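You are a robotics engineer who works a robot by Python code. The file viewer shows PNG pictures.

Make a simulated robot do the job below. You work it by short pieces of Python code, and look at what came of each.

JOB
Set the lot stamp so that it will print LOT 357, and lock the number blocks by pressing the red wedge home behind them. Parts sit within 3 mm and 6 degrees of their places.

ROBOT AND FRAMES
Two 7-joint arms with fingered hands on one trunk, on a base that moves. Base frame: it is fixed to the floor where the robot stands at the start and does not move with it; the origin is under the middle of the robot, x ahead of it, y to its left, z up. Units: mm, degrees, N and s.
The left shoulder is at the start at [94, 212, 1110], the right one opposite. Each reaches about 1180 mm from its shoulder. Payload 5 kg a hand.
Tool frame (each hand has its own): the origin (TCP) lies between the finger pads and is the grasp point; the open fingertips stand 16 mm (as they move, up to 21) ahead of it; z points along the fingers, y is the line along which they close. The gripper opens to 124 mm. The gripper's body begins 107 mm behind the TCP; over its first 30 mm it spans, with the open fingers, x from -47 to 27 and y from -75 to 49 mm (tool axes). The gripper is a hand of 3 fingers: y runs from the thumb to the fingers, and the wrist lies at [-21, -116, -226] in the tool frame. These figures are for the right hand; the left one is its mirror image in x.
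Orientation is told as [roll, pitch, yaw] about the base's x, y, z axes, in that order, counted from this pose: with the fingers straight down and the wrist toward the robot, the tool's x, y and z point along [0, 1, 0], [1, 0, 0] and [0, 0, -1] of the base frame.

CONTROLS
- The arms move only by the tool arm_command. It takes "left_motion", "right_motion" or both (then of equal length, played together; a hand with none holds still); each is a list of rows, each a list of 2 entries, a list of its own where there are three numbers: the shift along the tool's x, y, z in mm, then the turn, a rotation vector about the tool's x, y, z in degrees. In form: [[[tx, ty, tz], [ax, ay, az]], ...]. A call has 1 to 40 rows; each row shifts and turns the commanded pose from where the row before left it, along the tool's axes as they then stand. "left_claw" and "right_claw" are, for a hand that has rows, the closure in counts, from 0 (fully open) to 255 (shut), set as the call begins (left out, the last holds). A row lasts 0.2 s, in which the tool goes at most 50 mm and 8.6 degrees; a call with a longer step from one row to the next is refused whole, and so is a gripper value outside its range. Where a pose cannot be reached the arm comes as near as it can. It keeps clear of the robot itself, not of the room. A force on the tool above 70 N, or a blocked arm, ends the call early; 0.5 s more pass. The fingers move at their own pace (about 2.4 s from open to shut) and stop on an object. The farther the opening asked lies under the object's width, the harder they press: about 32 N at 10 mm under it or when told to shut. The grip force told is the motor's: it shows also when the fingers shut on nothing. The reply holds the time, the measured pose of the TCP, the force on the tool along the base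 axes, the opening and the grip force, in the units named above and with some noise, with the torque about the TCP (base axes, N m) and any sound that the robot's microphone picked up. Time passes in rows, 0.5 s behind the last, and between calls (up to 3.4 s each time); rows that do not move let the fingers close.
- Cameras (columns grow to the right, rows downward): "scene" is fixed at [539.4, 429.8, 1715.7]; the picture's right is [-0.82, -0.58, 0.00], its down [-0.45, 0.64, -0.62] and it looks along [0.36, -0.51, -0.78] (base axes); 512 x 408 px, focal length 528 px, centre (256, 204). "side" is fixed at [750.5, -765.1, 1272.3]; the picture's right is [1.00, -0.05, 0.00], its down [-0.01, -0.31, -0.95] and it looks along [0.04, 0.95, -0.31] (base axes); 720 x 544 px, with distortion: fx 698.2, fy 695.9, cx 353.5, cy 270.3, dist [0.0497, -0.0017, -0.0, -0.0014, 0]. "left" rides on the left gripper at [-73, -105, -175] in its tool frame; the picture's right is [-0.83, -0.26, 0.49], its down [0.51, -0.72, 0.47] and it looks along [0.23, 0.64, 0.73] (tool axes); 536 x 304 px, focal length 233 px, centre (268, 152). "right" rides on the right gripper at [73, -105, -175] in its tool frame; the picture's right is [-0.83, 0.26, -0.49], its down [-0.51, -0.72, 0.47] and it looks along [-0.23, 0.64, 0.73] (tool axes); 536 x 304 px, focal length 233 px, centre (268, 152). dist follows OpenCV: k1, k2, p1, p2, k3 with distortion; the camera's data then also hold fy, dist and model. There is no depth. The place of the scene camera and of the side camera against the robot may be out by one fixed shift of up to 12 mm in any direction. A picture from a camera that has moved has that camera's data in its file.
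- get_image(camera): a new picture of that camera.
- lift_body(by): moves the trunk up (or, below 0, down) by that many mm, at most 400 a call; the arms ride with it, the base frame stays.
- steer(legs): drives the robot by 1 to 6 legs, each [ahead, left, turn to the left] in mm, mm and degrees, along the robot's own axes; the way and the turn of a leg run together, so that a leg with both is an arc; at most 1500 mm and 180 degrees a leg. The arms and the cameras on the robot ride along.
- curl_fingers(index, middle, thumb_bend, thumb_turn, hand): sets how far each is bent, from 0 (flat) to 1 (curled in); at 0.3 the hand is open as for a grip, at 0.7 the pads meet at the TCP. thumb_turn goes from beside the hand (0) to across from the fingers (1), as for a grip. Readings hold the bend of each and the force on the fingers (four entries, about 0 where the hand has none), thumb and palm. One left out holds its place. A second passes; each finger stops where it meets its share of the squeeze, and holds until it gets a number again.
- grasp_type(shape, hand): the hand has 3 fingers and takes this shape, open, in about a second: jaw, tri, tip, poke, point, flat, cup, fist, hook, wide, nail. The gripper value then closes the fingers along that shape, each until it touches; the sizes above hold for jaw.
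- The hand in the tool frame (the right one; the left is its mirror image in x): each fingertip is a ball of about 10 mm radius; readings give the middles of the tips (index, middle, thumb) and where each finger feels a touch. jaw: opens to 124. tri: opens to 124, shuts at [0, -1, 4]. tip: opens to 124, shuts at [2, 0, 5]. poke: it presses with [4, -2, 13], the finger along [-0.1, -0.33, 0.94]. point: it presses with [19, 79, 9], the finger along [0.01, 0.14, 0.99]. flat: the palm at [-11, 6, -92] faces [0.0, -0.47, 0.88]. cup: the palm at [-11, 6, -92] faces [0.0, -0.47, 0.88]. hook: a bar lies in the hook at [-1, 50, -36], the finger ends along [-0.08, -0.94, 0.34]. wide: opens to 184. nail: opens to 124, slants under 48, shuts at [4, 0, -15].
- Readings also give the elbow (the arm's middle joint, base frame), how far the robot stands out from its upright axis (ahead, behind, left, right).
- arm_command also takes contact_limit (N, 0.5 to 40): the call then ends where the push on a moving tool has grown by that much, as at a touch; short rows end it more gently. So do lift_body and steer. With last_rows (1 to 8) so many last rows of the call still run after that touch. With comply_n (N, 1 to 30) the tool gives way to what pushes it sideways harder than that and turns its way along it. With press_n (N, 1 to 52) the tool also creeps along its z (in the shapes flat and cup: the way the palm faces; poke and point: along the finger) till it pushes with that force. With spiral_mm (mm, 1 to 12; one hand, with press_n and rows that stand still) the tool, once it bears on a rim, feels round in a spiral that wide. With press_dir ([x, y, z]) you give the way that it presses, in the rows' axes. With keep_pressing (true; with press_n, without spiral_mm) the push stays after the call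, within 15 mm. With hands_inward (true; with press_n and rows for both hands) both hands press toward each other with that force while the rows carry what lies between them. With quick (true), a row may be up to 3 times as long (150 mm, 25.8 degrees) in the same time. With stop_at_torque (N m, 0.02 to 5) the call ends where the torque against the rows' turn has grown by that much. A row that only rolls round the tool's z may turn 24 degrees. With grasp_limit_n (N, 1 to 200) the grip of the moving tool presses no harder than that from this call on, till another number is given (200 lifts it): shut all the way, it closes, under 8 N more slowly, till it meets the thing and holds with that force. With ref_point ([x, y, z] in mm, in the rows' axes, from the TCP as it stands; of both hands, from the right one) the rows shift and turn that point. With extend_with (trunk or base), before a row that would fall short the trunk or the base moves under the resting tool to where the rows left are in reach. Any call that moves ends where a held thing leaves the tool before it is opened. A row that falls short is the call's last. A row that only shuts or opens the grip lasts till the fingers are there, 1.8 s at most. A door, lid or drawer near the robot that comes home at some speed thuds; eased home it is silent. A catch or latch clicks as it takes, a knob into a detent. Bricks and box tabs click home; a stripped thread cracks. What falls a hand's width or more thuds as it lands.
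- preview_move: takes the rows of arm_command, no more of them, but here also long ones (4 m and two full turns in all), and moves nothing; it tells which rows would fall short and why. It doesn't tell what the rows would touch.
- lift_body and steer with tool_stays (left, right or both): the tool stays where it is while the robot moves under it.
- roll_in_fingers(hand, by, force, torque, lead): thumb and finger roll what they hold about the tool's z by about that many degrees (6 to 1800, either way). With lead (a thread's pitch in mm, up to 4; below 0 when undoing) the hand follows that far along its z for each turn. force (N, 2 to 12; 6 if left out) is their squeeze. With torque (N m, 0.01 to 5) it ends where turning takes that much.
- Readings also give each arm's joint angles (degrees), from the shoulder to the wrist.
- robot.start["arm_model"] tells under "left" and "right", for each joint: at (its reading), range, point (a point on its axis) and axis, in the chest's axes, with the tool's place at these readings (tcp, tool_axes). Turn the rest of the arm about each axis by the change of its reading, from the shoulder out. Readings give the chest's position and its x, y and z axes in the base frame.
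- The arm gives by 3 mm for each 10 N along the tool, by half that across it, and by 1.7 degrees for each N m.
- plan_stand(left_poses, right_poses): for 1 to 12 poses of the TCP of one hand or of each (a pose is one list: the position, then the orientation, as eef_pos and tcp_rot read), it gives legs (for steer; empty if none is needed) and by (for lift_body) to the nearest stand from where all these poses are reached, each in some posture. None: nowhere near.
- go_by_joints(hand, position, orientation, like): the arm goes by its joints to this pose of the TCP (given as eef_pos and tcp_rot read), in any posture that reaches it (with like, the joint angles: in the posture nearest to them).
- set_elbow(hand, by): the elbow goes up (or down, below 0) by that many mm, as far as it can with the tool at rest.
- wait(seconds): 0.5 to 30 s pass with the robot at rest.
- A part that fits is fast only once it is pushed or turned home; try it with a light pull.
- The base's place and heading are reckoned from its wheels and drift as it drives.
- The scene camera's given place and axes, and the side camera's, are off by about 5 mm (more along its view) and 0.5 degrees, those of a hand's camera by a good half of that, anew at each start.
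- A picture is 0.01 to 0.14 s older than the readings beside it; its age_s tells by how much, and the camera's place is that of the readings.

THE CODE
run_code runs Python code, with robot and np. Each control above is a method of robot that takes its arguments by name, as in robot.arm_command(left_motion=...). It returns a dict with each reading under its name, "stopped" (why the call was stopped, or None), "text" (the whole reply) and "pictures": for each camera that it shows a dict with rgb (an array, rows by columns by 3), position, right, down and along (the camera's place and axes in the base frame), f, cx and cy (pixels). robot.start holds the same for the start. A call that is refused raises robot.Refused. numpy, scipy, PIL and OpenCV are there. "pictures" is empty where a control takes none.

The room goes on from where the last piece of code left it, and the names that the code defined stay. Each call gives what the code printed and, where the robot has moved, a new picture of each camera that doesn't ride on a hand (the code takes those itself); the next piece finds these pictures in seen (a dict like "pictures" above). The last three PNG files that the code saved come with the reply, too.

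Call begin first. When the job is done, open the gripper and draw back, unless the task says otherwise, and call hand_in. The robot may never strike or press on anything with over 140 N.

Request:
begin()

```text
The code runs in /workdir/runs/start0.
time_s: 0.0
left_eef_pos: [640.7, 276.2, 1229.4]
left_tcp_rot: [0.0, 0.0, -0.1]
left_wrist_force: [-0.1, -0.2, 0.0]
left_moment: [0.0, -0.01, -0.02]
left_width: 123.9
left_grasp_force: 0.0
left_shape: jaw
left_bend: [0.3, 0.3, 0.3, 0.97]
left_finger forces: [0.1, 0.1, 0.0, 0.0, 0.1, 0.0]
left_fingertips: [[-8.7, 71.1, 3.9], [16.0, 70.6, 4.5], [-0.6, -71.6, 2.0]]
left_joint angles: [124.8, 53.0, -40.0, 114.7, 76.9, -115.2, 49.2]
left_elbow: [402.2, 579.3, 1134.5]
right_eef_pos: [631.7, -192.6, 1224.7]
right_tcp_rot: [-0.1, 0.0, 0.0]
right_wrist_force: [-0.2, 0.7, 0.0]
right_moment: [-0.02, -0.02, 0.0]
right_width: 123.8
right_grasp_force: 0.1
right_shape: jaw
right_bend: [0.3, 0.3, 0.3, 0.97]
right_finger forces: [0.1, 0.0, 0.0, 0.1, 0.0, 0.0]
right_fingertips: [[9.0, 71.4, 5.1], [-16.3, 72.2, 5.5], [0.5, -71.2, 2.2]]
right_joint angles: [23.2, 137.2, 39.5, 117.1, -70.3, 61.1, -124.1]
right_elbow: [198.2, -523.7, 1462.3]
trunk travel left (down, up): [-300.0, 263.0]
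robot x, y, heading: [3.6, 2.5, -0.1]
stands out: [735.0, 294.0, 677.0, 615.0]
chest position: [77.0, 0.5, 1121.7]
chest axes: [[0.8194, 0.0, -0.5732], [0.0, 1.0, 0.0], [0.5732, 0.0, 0.8194]]
at 0 s; pictures: scene, side
```

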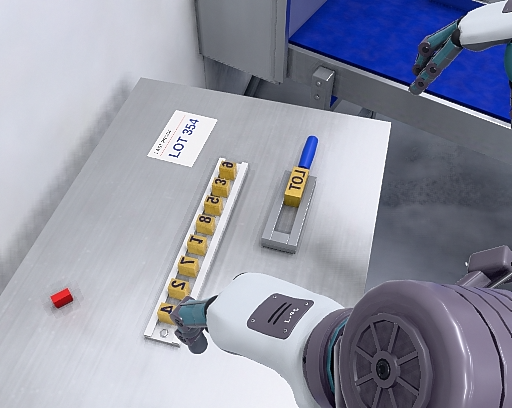

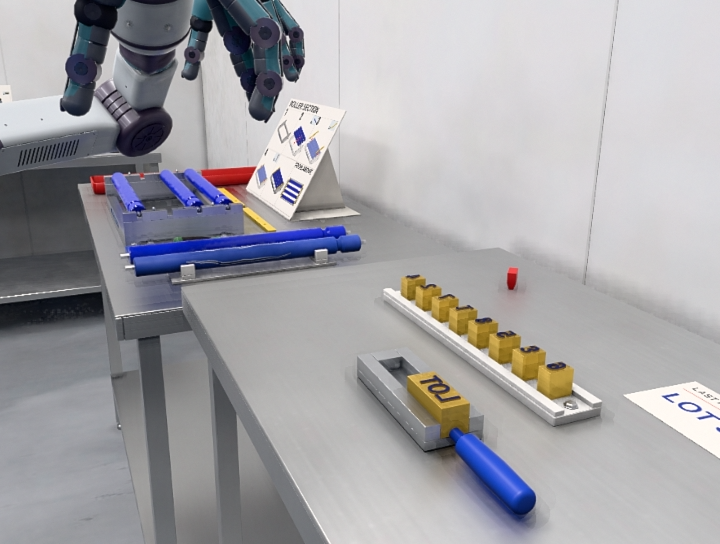

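```python
from PIL import Image
import cv2
print(robot.start.keys())
for k,v in robot.start['pictures'].items():
    print(k,{a:b for a,b in v.items() if a!='rgb'})
def sv(img,name,s=1,box=None):
    im=Image.fromarray(np.asarray(img).astype(np.uint8))
    if box: im=im.crop(box)
    im=im.resize((int(im.width*s),int(im.height*s)),Image.BICUBIC); im.save(name)
P0=robot.start['pictures']
sv(P0['scene']['rgb'],'a.png',4,(120,90,360,360))
sv(P0['side']['rgb'],'b.png',3,(340,250,720,540))
r=robot.get_image(camera='right')
l=robot.get_image(camera='left')
print(r['text'])
sv(np.vstack([r['pictures']['right']['rgb'],l['pictures']['left']['rgb']]),'c.png',2)
print({a:b for a,b in r['pictures']['right'].items() if a!='rgb'})
print(robot.start['arm_model'])
```

```text
dict_keys(['stopped', 'text', 'time_s', 'left_eef_pos', 'left_tcp_rot', 'left_wrist_force', 'left_moment', 'left_width', 'left_grasp_force', 'left_shape', 'left_bend', 'left_finger forces', 'left_fingertips', 'left_joint angles', 'left_elbow', 'right_eef_pos', 'right_tcp_rot', 'right_wrist_force', 'right_moment', 'right_width', 'right_grasp_force', 'right_shape', 'right_bend', 'right_finger forces', 'right_fingertips', 'right_joint angles', 'right_elbow', 'trunk travel left (down, up)', 'robot x, y, heading', 'stands out', 'chest position', 'chest axes', 'pictures', 'arm_model'])
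scene {'position': array([ 539.4,  429.8, 1715.7]), 'right': array([-0.8161, -0.5778,  0.    ]), 'down': array([-0.453 ,  0.6398, -0.6208]), 'along': array([ 0.3587, -0.5066, -0.784 ]), 'f': 527.5, 'cx': 256.0, 'cy': 204.0, 'age_s': 0.053}
right {'position': array([ 528. , -119.6, 1399. ]), 'right': array([ 0.2619, -0.8302,  0.4922]), 'down': array([-0.7214, -0.5072, -0.4716]), 'along': array([ 0.6411, -0.2316, -0.7317]), 'f': 232.7, 'cx': 268.0, 'cy': 152.0, 'age_s': 0.046}
left {'position': array([ 534.9,  203.1, 1404.4]), 'right': array([-0.2616, -0.8292, -0.4938]), 'down': array([-0.7209,  0.5081, -0.4713]), 'along': array([ 0.6417,  0.2327, -0.7308]), 'f': 232.7, 'cx': 268.0, 'cy': 152.0, 'age_s': 0.046}
side {'position': array([ 750.5, -765.1, 1272.3]), 'right': array([ 0.999 , -0.0455,  0.    ]), 'down': array([-0.014 , -0.3073, -0.9515]), 'along': array([ 0.0433,  0.9505, -0.3076]), 'f': 698.2, 'cx': 353.5, 'cy': 270.3, 'fy': 695.9, 'dist': array([ 0.0497, -0.0017, -0.    , -0.0014,  0.    ]), 'model': 'radial', 'age_s': 0.024}
taken
{'position': array([ 528. , -119.6, 1399. ]), 'right': array([ 0.2619, -0.8302,  0.4922]), 'down': array([-0.7214, -0.5072, -0.4716]), 'along': array([ 0.6411, -0.2316, -0.7317]), 'f': 232.7, 'cx': 268.0, 'cy': 152.0, 'age_s': 0.046}
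{'left': {'at': [124.8, 53.0, -39.99, 114.74, 76.92, -115.17, 49.21], 'range': [[-66.0, 170.0], [-23.0, 147.0], [-147.0, 147.0], [2.0, 144.0], [-164.0, 164.0], [-115.0, 115.0], [-172.0, 172.0]], 'point': [[20.0, 127.9, 0.0], [20.0, 211.7, 0.0], [90.9, 326.4, 49.3], [255.8, 579.9, 197.4], [240.4, 503.3, 320.5], [174.0, 297.5, 528.8], [226.3, 297.5, 511.8]], 'axis': [[0.0, -1.0, 0.0], [-0.5708, 0.0, 0.8211], [-0.4941, -0.7987, -0.3435], [0.8693, -0.4611, -0.1784], [0.2212, 0.6855, -0.6937], [-0.234, -0.6532, -0.7201], [-0.9509, -0.0004, 0.3094]], 'slides': [False, False, False, False, False, False, False], 'tcp': [398.2, 276.2, 410.4], 'tool_axes': [[-0.0004, 1.0, 0.0001], [0.8194, 0.0002, 0.5733], [0.5733, 0.0003, -0.8194]]}, 'right': {'at': [23.16, 137.2, 39.49, 117.09, -70.29, 61.07, -124.08], 'range': [[-66.0, 170.0], [-23.0, 147.0], [-147.0, 147.0], [2.0, 144.0], [-164.0, 164.0], [-115.0, 115.0], [-172.0, 172.0]], 'point': [[20.0, -128.0, 0.0], [20.0, -211.7, 0.0], [-21.4, -309.3, 96.8], [-98.7, -520.1, 347.9], [-12.6, -431.7, 425.7], [171.1, -214.0, 520.8], [223.4, -214.0, 503.8]], 'axis': [[0.0, -1.0, 0.0], [-0.9194, 0.0, -0.3932], [-0.2885, -0.6795, 0.6746], [-0.791, 0.5662, 0.232], [0.6118, 0.7249, 0.3167], [-0.2563, 0.5604, -0.7876], [0.9509, 0.0, -0.3094]], 'slides': [False, False, False, False, False, False, False], 'tcp': [395.2, -192.7, 402.4], 'tool_axes': [[0.0, 1.0, 0.0001], [0.8194, 0.0, 0.5732], [0.5732, 0.0001, -0.8194]]}}
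at 0 s; pictures: a.png, b.png, c.png
```

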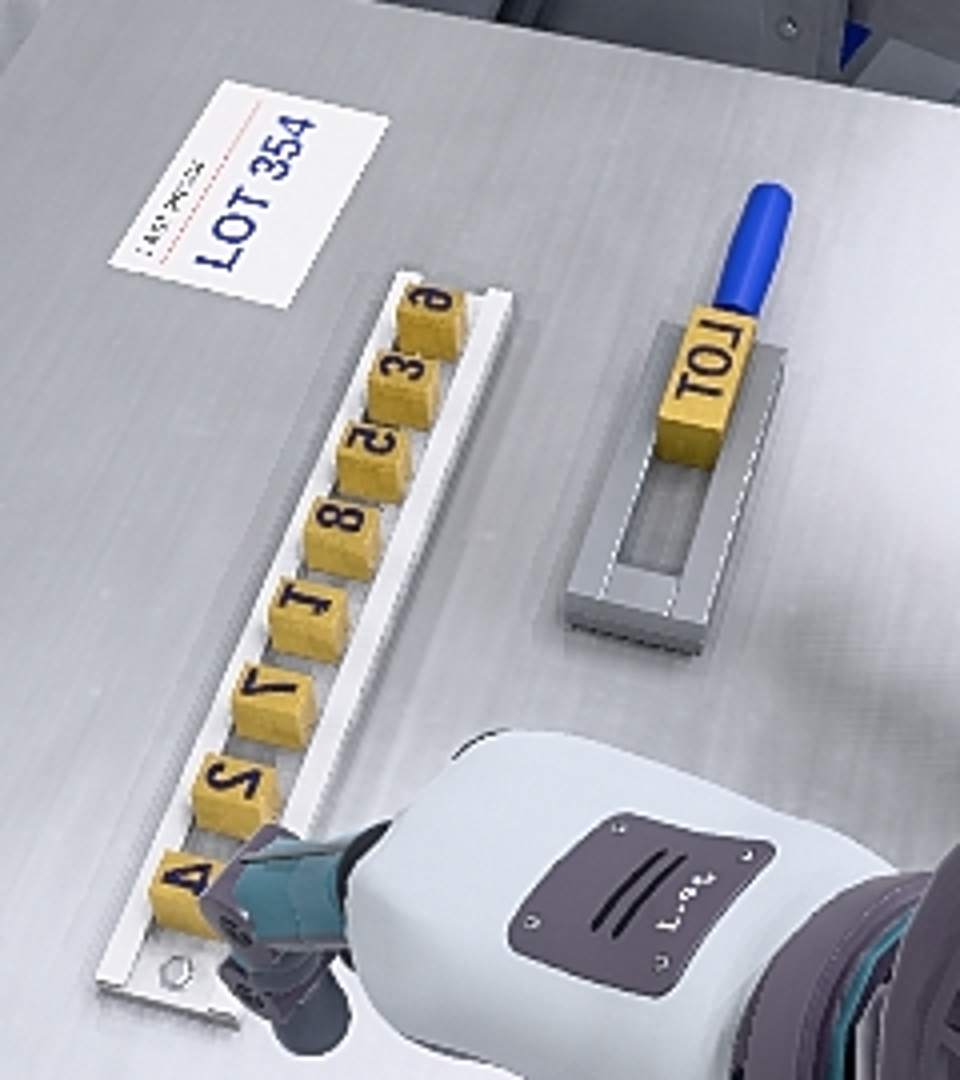

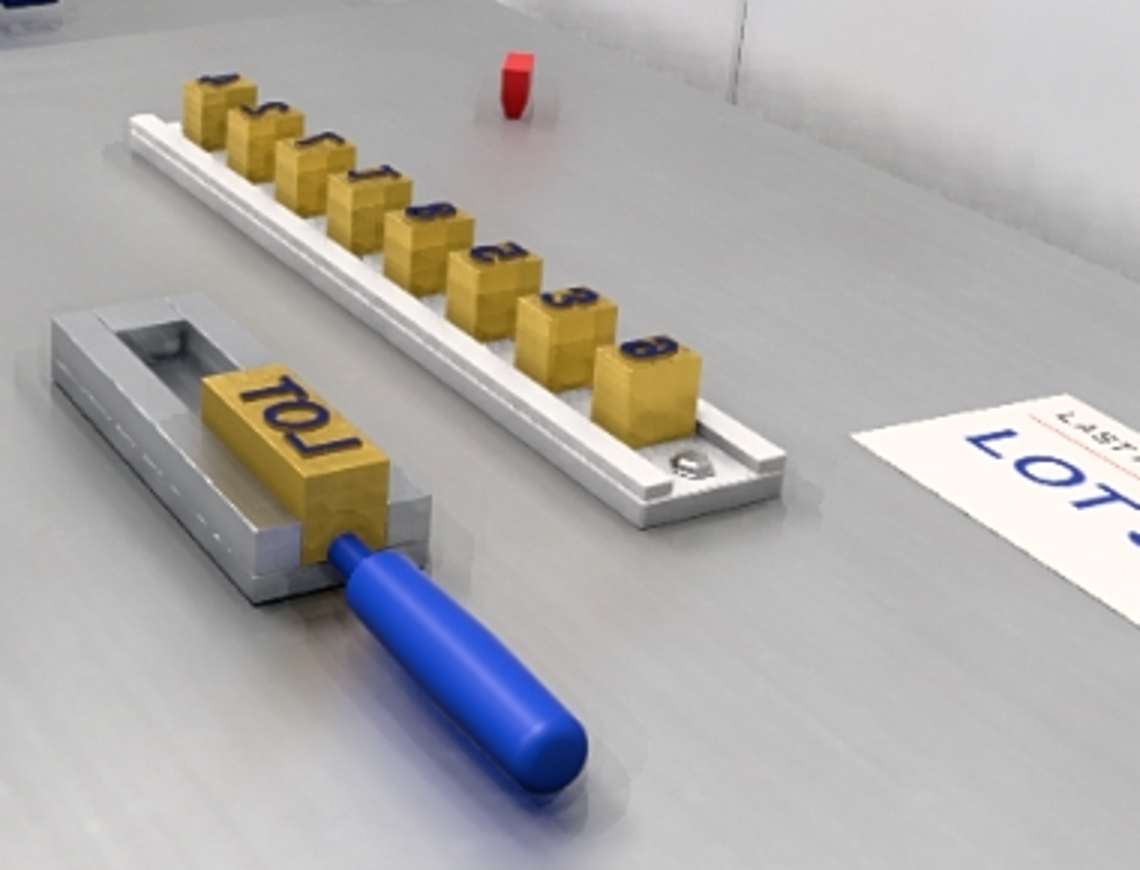

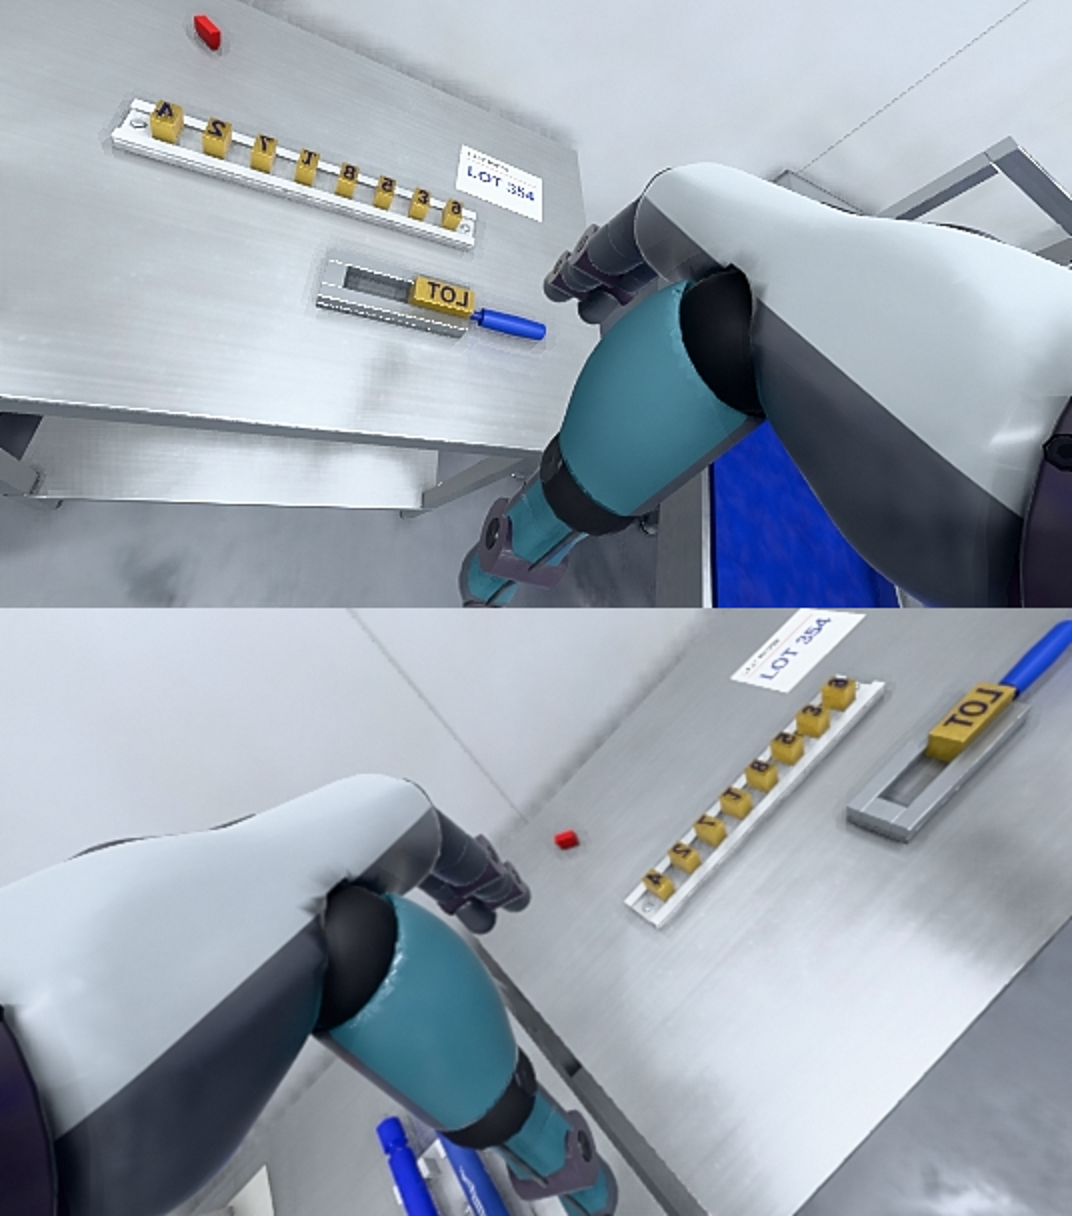

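```python
from scipy.spatial.transform import Rotation as Rot
def ray(c,u,v):
    fy=c.get('fy',c['f'])
    x=(u-c['cx'])/c['f']; y=(v-c['cy'])/fy
    if 'dist' in c:
        K=np.array([[c['f'],0,c['cx']],[0,fy,c['cy']],[0,0,1.]])
        x,y=cv2.undistortPoints(np.array([[[u,v]]],float),K,np.array(c['dist'],float))[0,0]
    d=c['right']*x+c['down']*y+c['along']
    return np.array(c['position'],float),d/np.linalg.norm(d)
def proj(c,p):
    p=np.atleast_2d(np.array(p,float))-c['position']
    z=p@c['along'];x=p@c['right']/z;y=p@c['down']/z
    if 'dist' in c:
        k1,k2,p1,p2,k3=c['dist'];r2=x*x+y*y;k=1+k1*r2+k2*r2*r2+k3*r2**3
        x,y=x*k+2*p1*x*y+p2*(r2+2*x*x),y*k+p1*(r2+2*y*y)+2*p2*x*y
    return np.stack([c['cx']+c['f']*x,c['cy']+c.get('fy',c['f'])*y],1)
def onz(c,u,v,z):
    o,d=ray(c,u,v); return o+d*(z-o[2])/d[2]
def tri(obs):
    A=np.zeros((3,3));b=np.zeros(3)
    for c,u,v in obs:
        o,d=ray(c,u,v);M=np.eye(3)-np.outer(d,d);A+=M;b+=M@o
    p=np.linalg.solve(A,b)
    return p,[np.round(proj(c,p)[0]-[u,v],1).tolist() for c,u,v in obs]
S=P0['scene'];D=P0['side'];R_=P0['right'];L_=P0['left']
s=lambda x,y:(S,120+x/4,90+y/4)
d=lambda x,y:(D,340+x/3,250+y/3)
rr=lambda x,y:(R_,x/2,y/2)
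ll=lambda x,y:(L_,x/2,(y-608)/2)
np.set_printoptions(precision=1,suppress=True)
print('LOT top near-left',tri([s(722,425),d(202,377),rr(413,300),ll(948,744)]))
print('LOT top far-left',tri([s(659,417),d(281,364),rr(417,275),ll(927,736)]))
print('LOT top near-right',tri([s(757,316),d(305,478),rr(473,311),ll(1014,692)]))
print('LOT top far-right',tri([s(697,307),d(388,460),rr(475,286),ll(991,684)]))
print('frame near-left top',tri([s(705,617),d(52,318),rr(317,293),ll(908,826)]))
print('card near-left',tri([s(289,308),d(850,436),rr(456,187),ll(785,693)]))
print('6',tri([s(430,298),d(648,348),rr(455,208),ll(840,683)]))
print('3',tri([s(402,367),d(570,297),rr(423,197),ll(814,711)]))
print('5',tri([s(372,441),d(498,252),rr(387,185),ll(789,740)]))
print('7',tri([s(270,686),d(321,139),rr(266,143),ll(710,824)]))
print('4',tri([s(186,878),d(219,79),rr(167,110),ll(656,880)]))
print('wedge',tri([(S,61,296),d(519,58),rr(203,22),ll(565,837)]))
```

```text
LOT top near-left (array([ 835.5, -120.5,  948.6]), [[-3.7, 2.4], [0.4, 0.5], [-0.5, -2.0], [8.1, -1.8]])
LOT top far-left (array([ 862.5, -111.9,  948.9]), [[-2.5, 0.8], [-1.0, 0.3], [-0.8, 0.4], [2.8, -1.9]])
LOT top near-right (array([ 857.7, -190.4,  948.9]), [[-2.7, 1.7], [-1.2, -0.1], [-0.4, 0.8], [3.2, -3.1]])
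LOT top far-right (array([ 884.2, -181.5,  951. ]), [[-1.6, 0.2], [-2.3, -1.3], [-0.5, 3.2], [-2.1, -2.6]])
frame near-left top (array([788. , -37.2, 935.1]), [[-2.6, 0.9], [-0.0, -1.3], [0.2, 0.4], [2.8, -0.2]])
card near-left (array([1075.3,  -91.8,  907. ]), [[-2.0, 1.0], [-0.3, -0.5], [-0.3, 0.1], [2.0, -1.1]])
6 (array([ 991.7, -108.9,  951.1]), [[-1.0, 1.3], [-0.6, 0.2], [0.2, -0.1], [1.1, -1.1]])
3 (array([976.3, -66.6, 950.9]), [[-1.0, 0.9], [-0.8, 0.8], [-0.3, -0.1], [1.0, -1.4]])
5 (array([960.1, -23.6, 950.3]), [[-0.8, 0.8], [-1.3, 1.1], [-0.3, 0.1], [0.4, -1.6]])
7 (array([913.6, 105.2, 950.1]), [[-0.7, 0.1], [-1.2, 1.4], [-1.3, 0.3], [-0.0, -1.8]])
4 (array([881.6, 192.7, 950.1]), [[0.5, -0.0], [0.6, 1.1], [-2.3, -0.2], [-0.0, -1.3]])
wedge (array([1048.1,  271.2,  933.3]), [[0.2, 0.6], [-0.8, 0.9], [0.1, -0.1], [-0.4, -0.8]])
at 0 s; pictures: none, as the robot has not moved
```

```python
R0=np.array([[0,1,0],[1,0,0],[0,0,-1.]]).T
def RM(rpy): return Rot.from_euler('xyz',rpy,degrees=True).as_matrix()@R0
def RPY(R): return Rot.from_matrix(R@R0.T).as_euler('xyz',degrees=True)
last=robot.start
def pose(h,r=None):
    r=r or last
    return np.array(r[h+'_eef_pos'],float),RM(r[h+'_tcp_rot'])
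def rows_to(p0,Ra,p1,Rb,step=35,astep=7,n=None):
    rv=Rot.from_matrix(Ra.T@Rb).as_rotvec()
    if n is None: n=int(max(1,np.ceil(np.linalg.norm(p1-p0)/step),np.ceil(np.degrees(np.linalg.norm(rv))/astep)))
    rows=[];Rc=Ra.copy()
    for i in range(n):
        rows.append([(Rc.T@(p1-p0)/n).tolist(),np.degrees(rv/n).tolist()])
        Rc=Rc@Rot.from_rotvec(rv/n).as_matrix()
    return rows
Z=[[0,0,0],[0,0,0]]
def show(h,r=None):
    r=r or last
    print(f"t={r['time_s']} stop={r['stopped']} pos={r[h+'_eef_pos']} rot={r[h+'_tcp_rot']} F={r[h+'_wrist_force']} M={r[h+'_moment']} w={r[h+'_width']} g={r[h+'_grasp_force']}")
    extra=[l for l in r['text'].split('\n') if not (l.startswith(('left_','right_','time_s','trunk travel','robot x','stands out','chest')))]
    if extra: print('   ',extra)
def cmd(h,rows,claw=None,quiet=False,**kw):
    global last
    a={h+'_motion':rows}
    if claw is not None: a[h+'_claw']=claw
    last=robot.arm_command(**a,**kw)
    if not quiet: show(h)
    return last
def move(h,p,rpy=None,step=35,astep=7,tail=0,**kw):
    p0,Ra=pose(h)
    Rb=Ra if rpy is None else RM(rpy)
    return cmd(h,rows_to(p0,Ra,np.array(p,float),Rb,step,astep)+[Z]*tail,**kw)
def prev(h,p,rpy):
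    p0,Ra=pose(h)
    print(robot.preview_move(**{h+'_motion':rows_to(p0,Ra,np.array(p,float),RM(rpy))})['text'])
VIEWS=[]
def snap(cam,name=None,s=2,box=None):
    c=robot.get_image(camera=cam)['pictures'][cam]
    c=dict(c); c['cam']=cam
    if cam in('left','right'): c['pose']=pose(cam); c['tips']=np.array(last[cam+'_fingertips'])
    VIEWS.append(c)
    if name: sv(c['rgb'],name,s,box)
    print('view',len(VIEWS)-1,cam)
    return c
last=robot.grasp_type(shape='tip',hand='right'); print(last['text'])
prev('right',[820,-150,1060],[0,0,18])
prev('right',[976,-66,945],[0,0,20])
prev('right',[913,105,945],[0,0,20])
prev('right',[1048,271,925],[0,0,20])
prev('left',[1048,271,925],[0,0,20])
```

```text
time_s: 0.9
left_eef_pos: [640.6, 276.2, 1229.4]
left_tcp_rot: [0.0, 0.0, -0.1]
left_wrist_force: [0.7, 0.2, 0.2]
left_moment: [-0.01, 0.02, 0.0]
left_width: 123.9
left_grasp_force: 0.0
left_shape: jaw
left_bend: [0.3, 0.3, 0.3, 0.97]
left_finger forces: [0.0, 0.0, 0.0, 0.1, 0.1, 0.0]
left_fingertips: [[-8.7, 71.1, 3.9], [16.0, 70.6, 4.5], [-0.6, -71.6, 2.0]]
left_joint angles: [124.8, 53.0, -40.0, 114.7, 76.9, -115.2, 49.2]
left_elbow: [402.2, 579.3, 1134.5]
right_eef_pos: [631.6, -192.6, 1224.8]
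right_tcp_rot: [-0.1, 0.0, 0.0]
right_wrist_force: [-0.1, 0.0, 0.2]
right_moment: [-0.04, 0.01, -0.02]
right_width: 118.8
right_grasp_force: 0.1
right_shape: tip
right_bend: [0.32, 0.9, 0.3, 0.97]
right_finger forces: [0.0, 0.1, 0.2, 0.0, 0.0, 0.1]
right_fingertips: [[1.6, 67.0, 3.5], [-12.3, -4.1, -50.8], [0.5, -71.2, 2.2]]
right_joint angles: [23.2, 137.2, 39.5, 117.1, -70.3, 61.1, -124.1]
right_elbow: [198.2, -523.7, 1462.3]
trunk travel left (down, up): [-300.0, 263.0]
robot x, y, heading: [3.6, 2.5, -0.1]
stands out: [735.0, 294.0, 676.0, 615.0]
chest position: [77.0, 0.5, 1121.7]
chest axes: [[0.8195, 0.0, -0.5731], [0.0, 1.0, 0.0], [0.5731, 0.0, 0.8195]]
every row is in reach
right fingertips at the last pose, as now bent (base frame): [[884.0, -128.0, 1056.0], [821.0, -164.0, 1111.0], [752.0, -172.0, 1058.0]]
right hand would fall short: row 13, 14 (row 13: joint 2 at its end (1 is at the shoulder); short by 29.0 mm and 1.0 degrees; another posture of the arm reaches the last pose; with extend_with the robot looks for a place from which the rows are in reach)
right fingertips at the last pose, as now bent (base frame): [[1039.0, -42.0, 941.0], [977.0, -79.0, 996.0], [909.0, -90.0, 943.0]]
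right hand would fall short: row 10, 11, 12, 13, 14, 15 (row 10: joint 2 at its end (1 is at the shoulder); short by 21.0 mm and 1.0 degrees; another posture of the arm reaches the last pose; with extend_with the robot looks for a place from which the rows are in reach)
right fingertips at the last pose, as now bent (base frame): [[976.0, 129.0, 942.0], [914.0, 92.0, 997.0], [846.0, 81.0, 944.0]]
right hand would fall short: row 8, 9, 10, 11, 12, 13, 14, 15, 16, 17, 18, 19, 20 (row 8: joint 2 at its end (1 is at the shoulder); short by 13.0 mm and 0.0 degrees; no clear posture reaches the last pose from here; it does with the base 100.0 mm ahead and 0.0 to the left and the trunk moved by -150.0; it does with the tool turned by [10.0, -28.0, 0.0] degrees about the base axes; with extend_with the robot looks for a place from which the rows are in reach)
right fingertips at the last pose, as now bent (base frame): [[1111.0, 295.0, 921.0], [1049.0, 258.0, 976.0], [981.0, 247.0, 923.0]]
every row is in reach
left fingertips at the last pose, as now bent (base frame): [[1116.0, 288.0, 921.0], [1108.0, 311.0, 920.0], [979.0, 247.0, 923.0]]
at 1 s; pictures: scene, side
```

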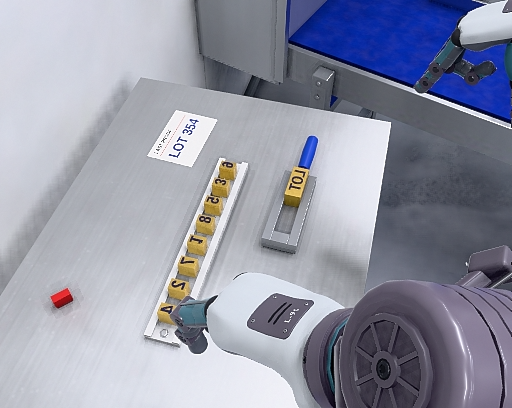

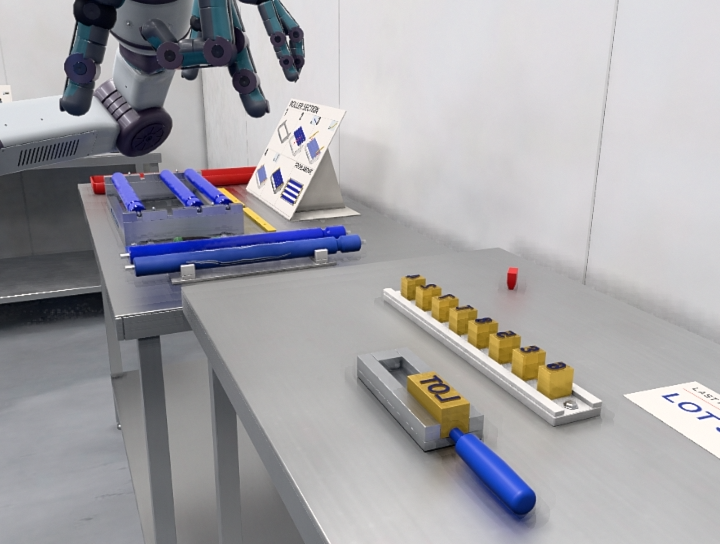

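```python
move('right',[820,-190,1040],[0,0,18],tail=2)
print(last['right_joint angles'],last['right_elbow'],last['chest position'])
snap('right','a.png',2.5)
```

```text
t=3.4 stop=None pos=[819.0, -189.2, 1041.1] rot=[0.1, 0.3, 17.9] F=[0.0, -0.5, 0.3] M=[0.0, -0.02, 0.01] w=118.7 g=0.0
    ["right joints allow a turn about the tool's z of: [80.0, -10.0]"]
[-10.2, 138.0, 46.2, 100.6, -80.6, 43.5, -144.8] [377.6, -512.5, 1360.0] [77.9, -0.7, 1122.5]
view 0 right
at 3 s; pictures: scene, side, a.png
```

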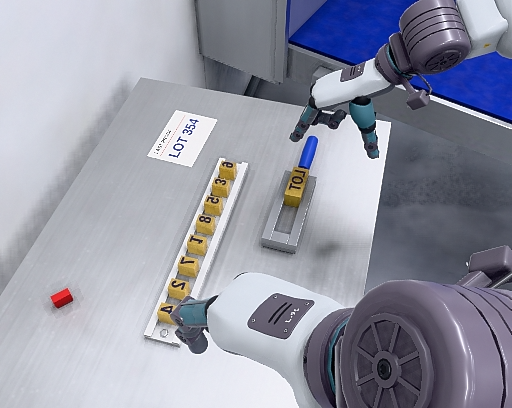

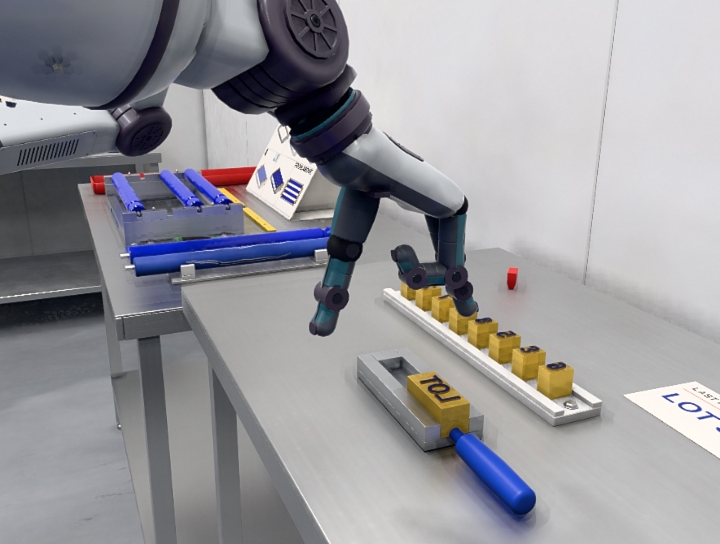

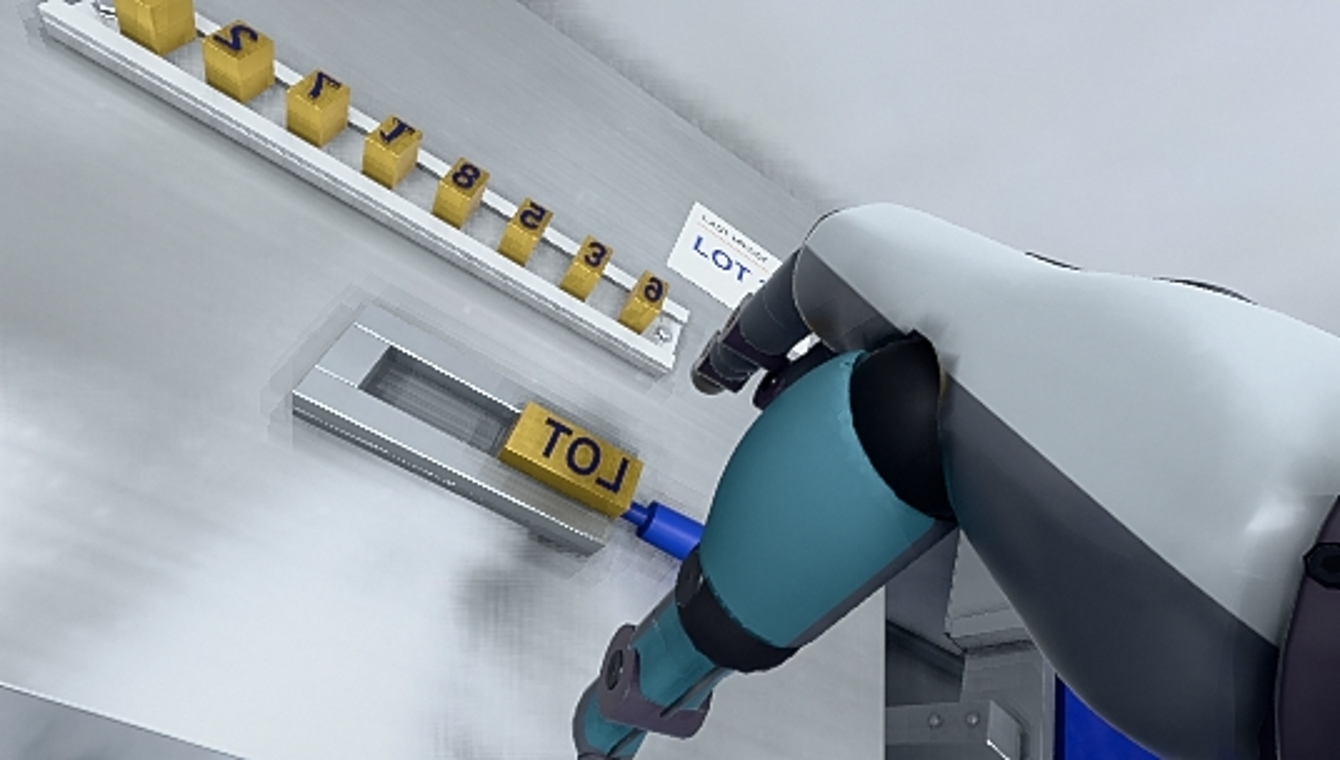

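```python
last=robot.set_elbow(hand='right',by=-150); show('right'); print(last['right_joint angles'],last['right_elbow'])
prev('right',[976,-66,945],[0,0,20])
prev('right',[913,105,945],[0,0,20])
prev('right',[830,-70,945],[0,0,20])
print(robot.plan_stand(right_poses=[[976,-66,945,0,0,20],[913,105,945,0,0,20],[830,-70,945,0,0,20],[1048,271,925,0,0,20]]))
print(robot.plan_stand(left_poses=[[976,-66,945,0,0,20],[913,105,945,0,0,20],[830,-70,945,0,0,20],[1048,271,925,0,0,20]]))
```

```text
t=5.3 stop=None pos=[819.8, -188.4, 1041.6] rot=[0.1, 0.2, 17.9] F=[-0.2, 0.5, 0.5] M=[-0.02, -0.01, -0.02] w=118.7 g=0.1
[-36.3, 129.4, 84.6, 100.5, -97.3, 65.6, -144.4] [410.5, -558.8, 1208.4]
right hand would fall short: row 6, 7 (row 6: joint 2 at its end (1 is at the shoulder); short by 17.0 mm and 0.0 degrees; another posture of the arm reaches the last pose; with extend_with the robot looks for a place from which the rows are in reach)
right fingertips at the last pose, as now bent (base frame): [[1040.0, -43.0, 940.0], [978.0, -81.0, 1001.0], [909.0, -92.0, 942.0]]
right hand would fall short: row 6, 7, 8, 9, 10 (row 6: joint 2 at its end (1 is at the shoulder); short by 20.0 mm and 0.0 degrees; another posture of the arm reaches the last pose; with extend_with the robot looks for a place from which the rows are in reach)
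right fingertips at the last pose, as now bent (base frame): [[976.0, 128.0, 939.0], [914.0, 90.0, 1001.0], [846.0, 79.0, 942.0]]
every row is in reach
right fingertips at the last pose, as now bent (base frame): [[894.0, -47.0, 939.0], [832.0, -85.0, 1001.0], [763.0, -96.0, 942.0]]
{'stopped': None, 'text': 'legs: [[225.0, 75.0, 0.0]]\nby: 0.0', 'legs': [[225.0, 75.0, 0.0]], 'by': 0.0, 'pictures': {}}
{'stopped': None, 'text': 'legs: [[150.0, 0.0, 0.0]]\nby: 0.0', 'legs': [[150.0, 0.0, 0.0]], 'by': 0.0, 'pictures': {}}
at 5 s; pictures: scene, side
```

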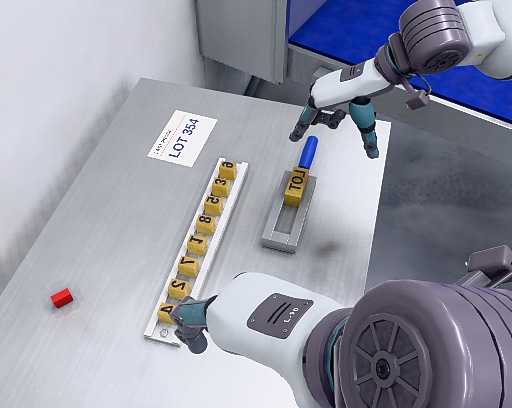

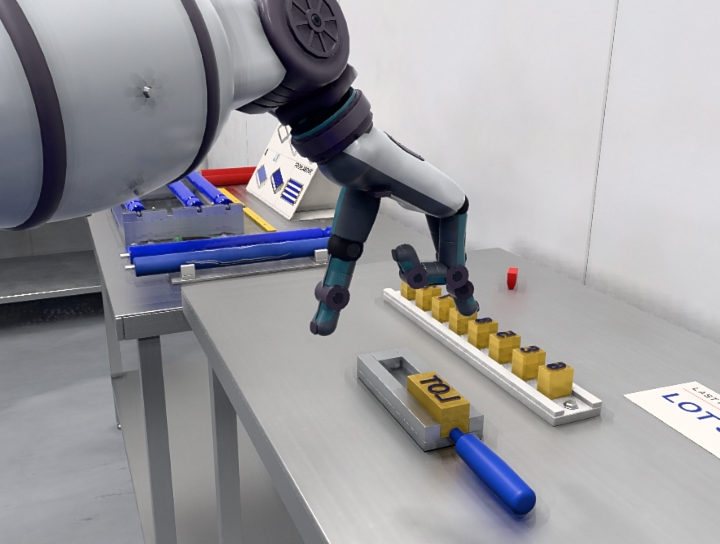

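```python
for uv in [(181,288),(340,544),(497,248)]: print('side',onz(D,*uv,905))
for uv in [(390,122),(367,290),(141,78),(0,300)]: print('scene',onz(S,*uv,905))
print('other table',onz(D,116,318,880),onz(D,78,185,880))
print('conveyor',tri([(S,323,72),(R_,648/2,515/2)]), onz(S,512,130,850), onz(S,290,45,850))
for P in ([976,-66,945],[913,105,945],[830,-70,945]):
    prev('left',P,[0,0,20])
for y in (-70,-90,90,110):
    print(y); prev('left',[1048,271,925],[0,0,y])
```

```text
side [525.9 291.2 905. ]
side [ 760.7 -315.4  905. ]
side [1080.2  495.2  905. ]
scene [ 801.  -457.9  905. ]
scene [643. -50. 905.]
scene [1361.7 -250.5  905. ]
scene [1147.   330.6  905. ]
other table [439.7 230.4 880. ] [  45.2 1289.   880. ]
conveyor (array([ 817.4, -392.2, 1030. ]), [[57.2, 18.8], [-1.9, -59.1]]) [ 571.9 -659.3  850. ] [1181.4 -638.7  850. ]
every row is in reach
left fingertips at the last pose, as now bent (base frame): [[1046.0, -49.0, 941.0], [1037.0, -26.0, 940.0], [908.0, -90.0, 943.0]]
every row is in reach
left fingertips at the last pose, as now bent (base frame): [[982.0, 122.0, 941.0], [974.0, 145.0, 940.0], [845.0, 81.0, 943.0]]
every row is in reach
left fingertips at the last pose, as now bent (base frame): [[900.0, -54.0, 942.0], [891.0, -30.0, 941.0], [762.0, -94.0, 944.0]]
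-70
left hand would fall short: row 15 (row 15: the arm is stretched; short by 24.0 mm and 3.0 degrees; no clear posture reaches the last pose from here; it does with the base 100.0 mm ahead and 0.0 to the left; it does with the tool turned by [10.0, -28.0, 0.0] degrees about the base axes; with extend_with the robot looks for a place from which the rows are in reach)
left fingertips at the last pose, as now bent (base frame): [[1063.0, 202.0, 921.0], [1087.0, 211.0, 920.0], [1023.0, 339.0, 923.0]]
-90
left hand would fall short: row 14, 15 (row 14: the arm is stretched; short by 26.0 mm and 5.0 degrees; no clear posture reaches the last pose from here; it does with the base 200.0 mm ahead and 0.0 to the left; with extend_with the robot looks for a place from which the rows are in reach)
left fingertips at the last pose, as now bent (base frame): [[1038.0, 201.0, 921.0], [1063.0, 201.0, 920.0], [1047.0, 344.0, 923.0]]
90
left hand would fall short: row 15 (row 15: the arm is stretched; short by 8.0 mm and 1.0 degrees; the last pose is in reach with the trunk moved by -100.0 mm; with extend_with the robot looks for a place from which the rows are in reach)
left fingertips at the last pose, as now bent (base frame): [[1056.0, 343.0, 921.0], [1031.0, 343.0, 920.0], [1047.0, 200.0, 923.0]]
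110
left hand would fall short: row 15, 16 (row 15: the arm is stretched; short by 10.0 mm and 2.0 degrees; no clear posture reaches the last pose from here; it does with the base 100.0 mm ahead and 0.0 to the left and the trunk moved by -150.0; with extend_with the robot looks for a place from which the rows are in reach)
left fingertips at the last pose, as now bent (base frame): [[1031.0, 342.0, 922.0], [1008.0, 333.0, 921.0], [1072.0, 204.0, 924.0]]
at 5 s; pictures: scene, side
```

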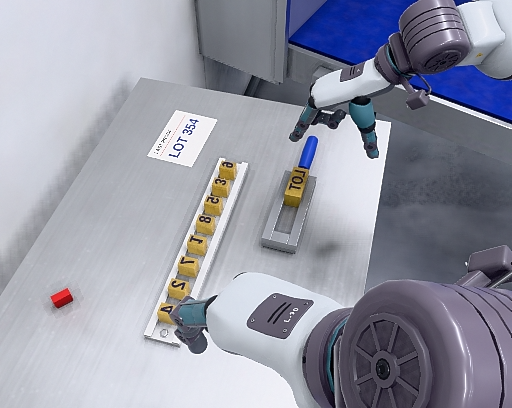

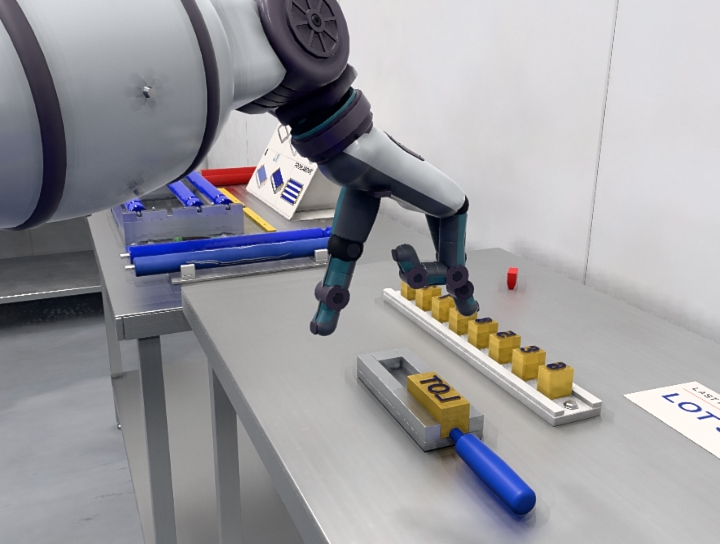

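```python
move('right',[720,-260,1120],[0,0,18])
last=robot.steer(legs=[[110,0,0]]); print(last['text'])
last=robot.grasp_type(shape='tip',hand='left'); show('left'); print(last['left_fingertips'])
for y in (-70,-90,90,110):
    print(y); prev('left',[1048,271,925],[0,0,y])
```

```text
t=6.7 stop=None pos=[719.0, -260.8, 1119.6] rot=[-0.1, -0.3, 17.8] F=[-0.2, 0.1, -0.4] M=[0.0, 0.0, -0.03] w=118.7 g=0.0
    ["right joints allow a turn about the tool's z of: [120.0, -20.0]"]
time_s: 8.5
left_eef_pos: [744.9, 275.8, 1229.8]
left_tcp_rot: [0.0, 0.0, -0.1]
left_wrist_force: [0.2, 0.3, 0.4]
left_moment: [-0.02, -0.03, -0.04]
left_width: 123.9
left_grasp_force: 0.0
left_shape: jaw
left_bend: [0.3, 0.3, 0.3, 0.97]
left_finger forces: [0.1, 0.0, 0.0, 0.0, 0.0, 0.1]
left_fingertips: [[-8.7, 71.1, 3.9], [16.0, 70.6, 4.5], [-0.6, -71.6, 2.0]]
left_joint angles: [125.5, 52.7, -39.9, 114.4, 77.1, -115.6, 49.1]
left_elbow: [512.1, 577.1, 1135.6]
right_eef_pos: [826.5, -261.8, 1119.6]
right_tcp_rot: [-0.1, -0.1, 17.8]
right_wrist_force: [-0.9, 0.7, 0.6]
right_moment: [0.0, -0.05, 0.0]
right_width: 118.7
right_grasp_force: 0.0
right_shape: tip
right_bend: [0.32, 0.93, 0.3, 0.97]
right_finger forces: [0.0, 0.0, 0.0, 0.0, 0.0, 0.1]
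right_fingertips: [[0.5, 66.9, 5.0], [-12.7, -3.5, -56.9], [0.5, -71.2, 2.2]]
right_joint angles: [-27.5, 117.3, 86.7, 110.7, -90.1, 73.4, -147.3]
right_elbow: [427.4, -619.3, 1220.2]
trunk travel left (down, up): [-295.0, 268.0]
robot x, y, heading: [108.8, -2.2, 0.1]
stands out: [797.0, 295.0, 675.0, 703.0]
chest position: [184.3, -0.5, 1117.5]
chest axes: [[0.8175, -0.0002, -0.5759], [0.0002, 1.0, 0.0], [0.5759, -0.0001, 0.8175]]
t=9.4 stop=None pos=[746.5, 276.2, 1229.1] rot=[0.0, 0.0, -0.1] F=[0.1, 0.6, 0.7] M=[-0.04, 0.01, 0.01] w=119.3 g=0.1
[[-0.8, 66.7, 4.3], [12.9, -3.9, -54.2], [-0.6, -71.6, 2.0]]
-70
every row is in reach
left fingertips at the last pose, as now bent (base frame): [[1070.0, 208.0, 922.0], [1059.0, 279.0, 980.0], [1023.0, 339.0, 924.0]]
-90
every row is in reach
left fingertips at the last pose, as now bent (base frame): [[1047.0, 204.0, 922.0], [1061.0, 275.0, 980.0], [1048.0, 343.0, 924.0]]
90
every row is in reach
left fingertips at the last pose, as now bent (base frame): [[1049.0, 338.0, 922.0], [1035.0, 267.0, 980.0], [1048.0, 199.0, 924.0]]
110
every row is in reach
left fingertips at the last pose, as now bent (base frame): [[1026.0, 334.0, 922.0], [1037.0, 263.0, 980.0], [1072.0, 204.0, 924.0]]
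at 9 s; pictures: scene, side
```

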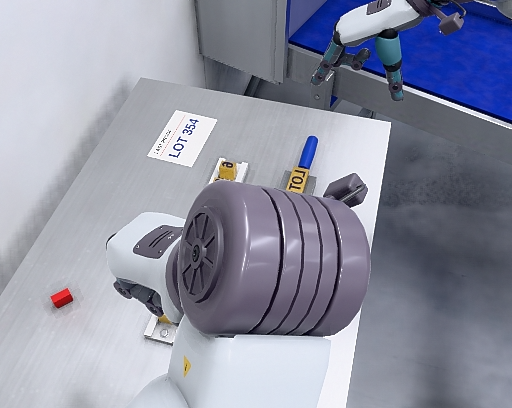

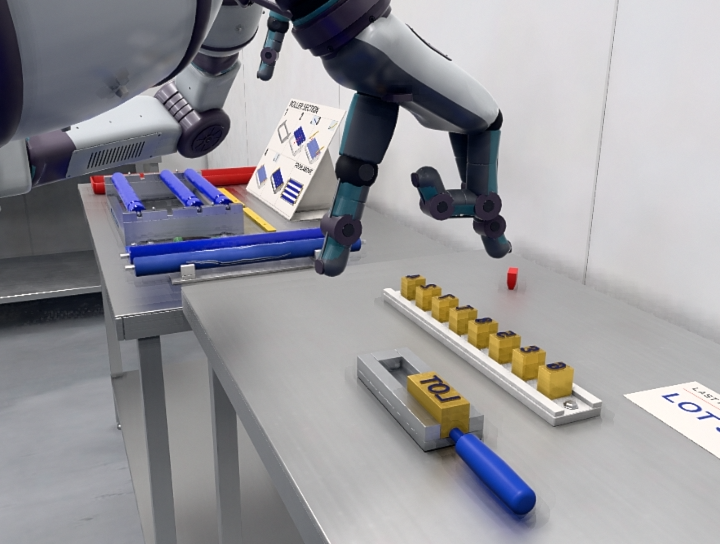

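```python
move('left',[970,330,985],[0,0,20],tail=3)
print(last['left_joint angles'],last['left_elbow'])
snap('left','a.png',2.5)
move('left',[880,140,1000],[0,0,20],tail=3)
print(last['left_joint angles'],last['left_elbow'])
snap('left','b.png',2.5)
move('left',[920,20,1000],[0,0,20],tail=3)
print(last['left_joint angles'],last['left_elbow'])
snap('left','c.png',2.5)
```

```text
t=12.3 stop=None pos=[969.0, 329.8, 984.8] rot=[0.4, 0.0, 20.1] F=[-0.3, 0.5, 0.3] M=[-0.01, 0.03, -0.01] w=119.1 g=0.1
    ["left joints allow a turn about the tool's z of: [150.0, -140.0]"]
[115.1, 51.6, -63.1, 96.5, 53.1, -90.7, 56.9] [525.1, 565.5, 1065.2]
view 1 left
t=14.6 stop=None pos=[883.8, 141.6, 1003.0] rot=[-0.4, 0.0, 20.2] F=[0.3, -0.3, -0.2] M=[0.0, -0.02, 0.03] w=119.1 g=0.1
    ["left joints allow a turn about the tool's z of: [230.0, -120.0]"]
[116.5, 40.0, -63.6, 110.4, 52.1, -106.5, 76.3] [588.1, 495.5, 1062.2]
view 2 left
t=16.4 stop=None pos=[915.8, 17.5, 1001.3] rot=[-0.1, -0.3, 19.7] F=[0.0, 0.4, 0.6] M=[-0.01, -0.01, 0.03] w=119.1 g=0.1
    ["left joints allow a turn about the tool's z of: [230.0, -120.0]"]
[124.1, 27.0, -74.2, 100.5, 53.4, -104.0, 83.4] [645.3, 399.7, 1106.2]
view 3 left
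at 16 s; pictures: scene, side, a.png, b.png, c.png
```

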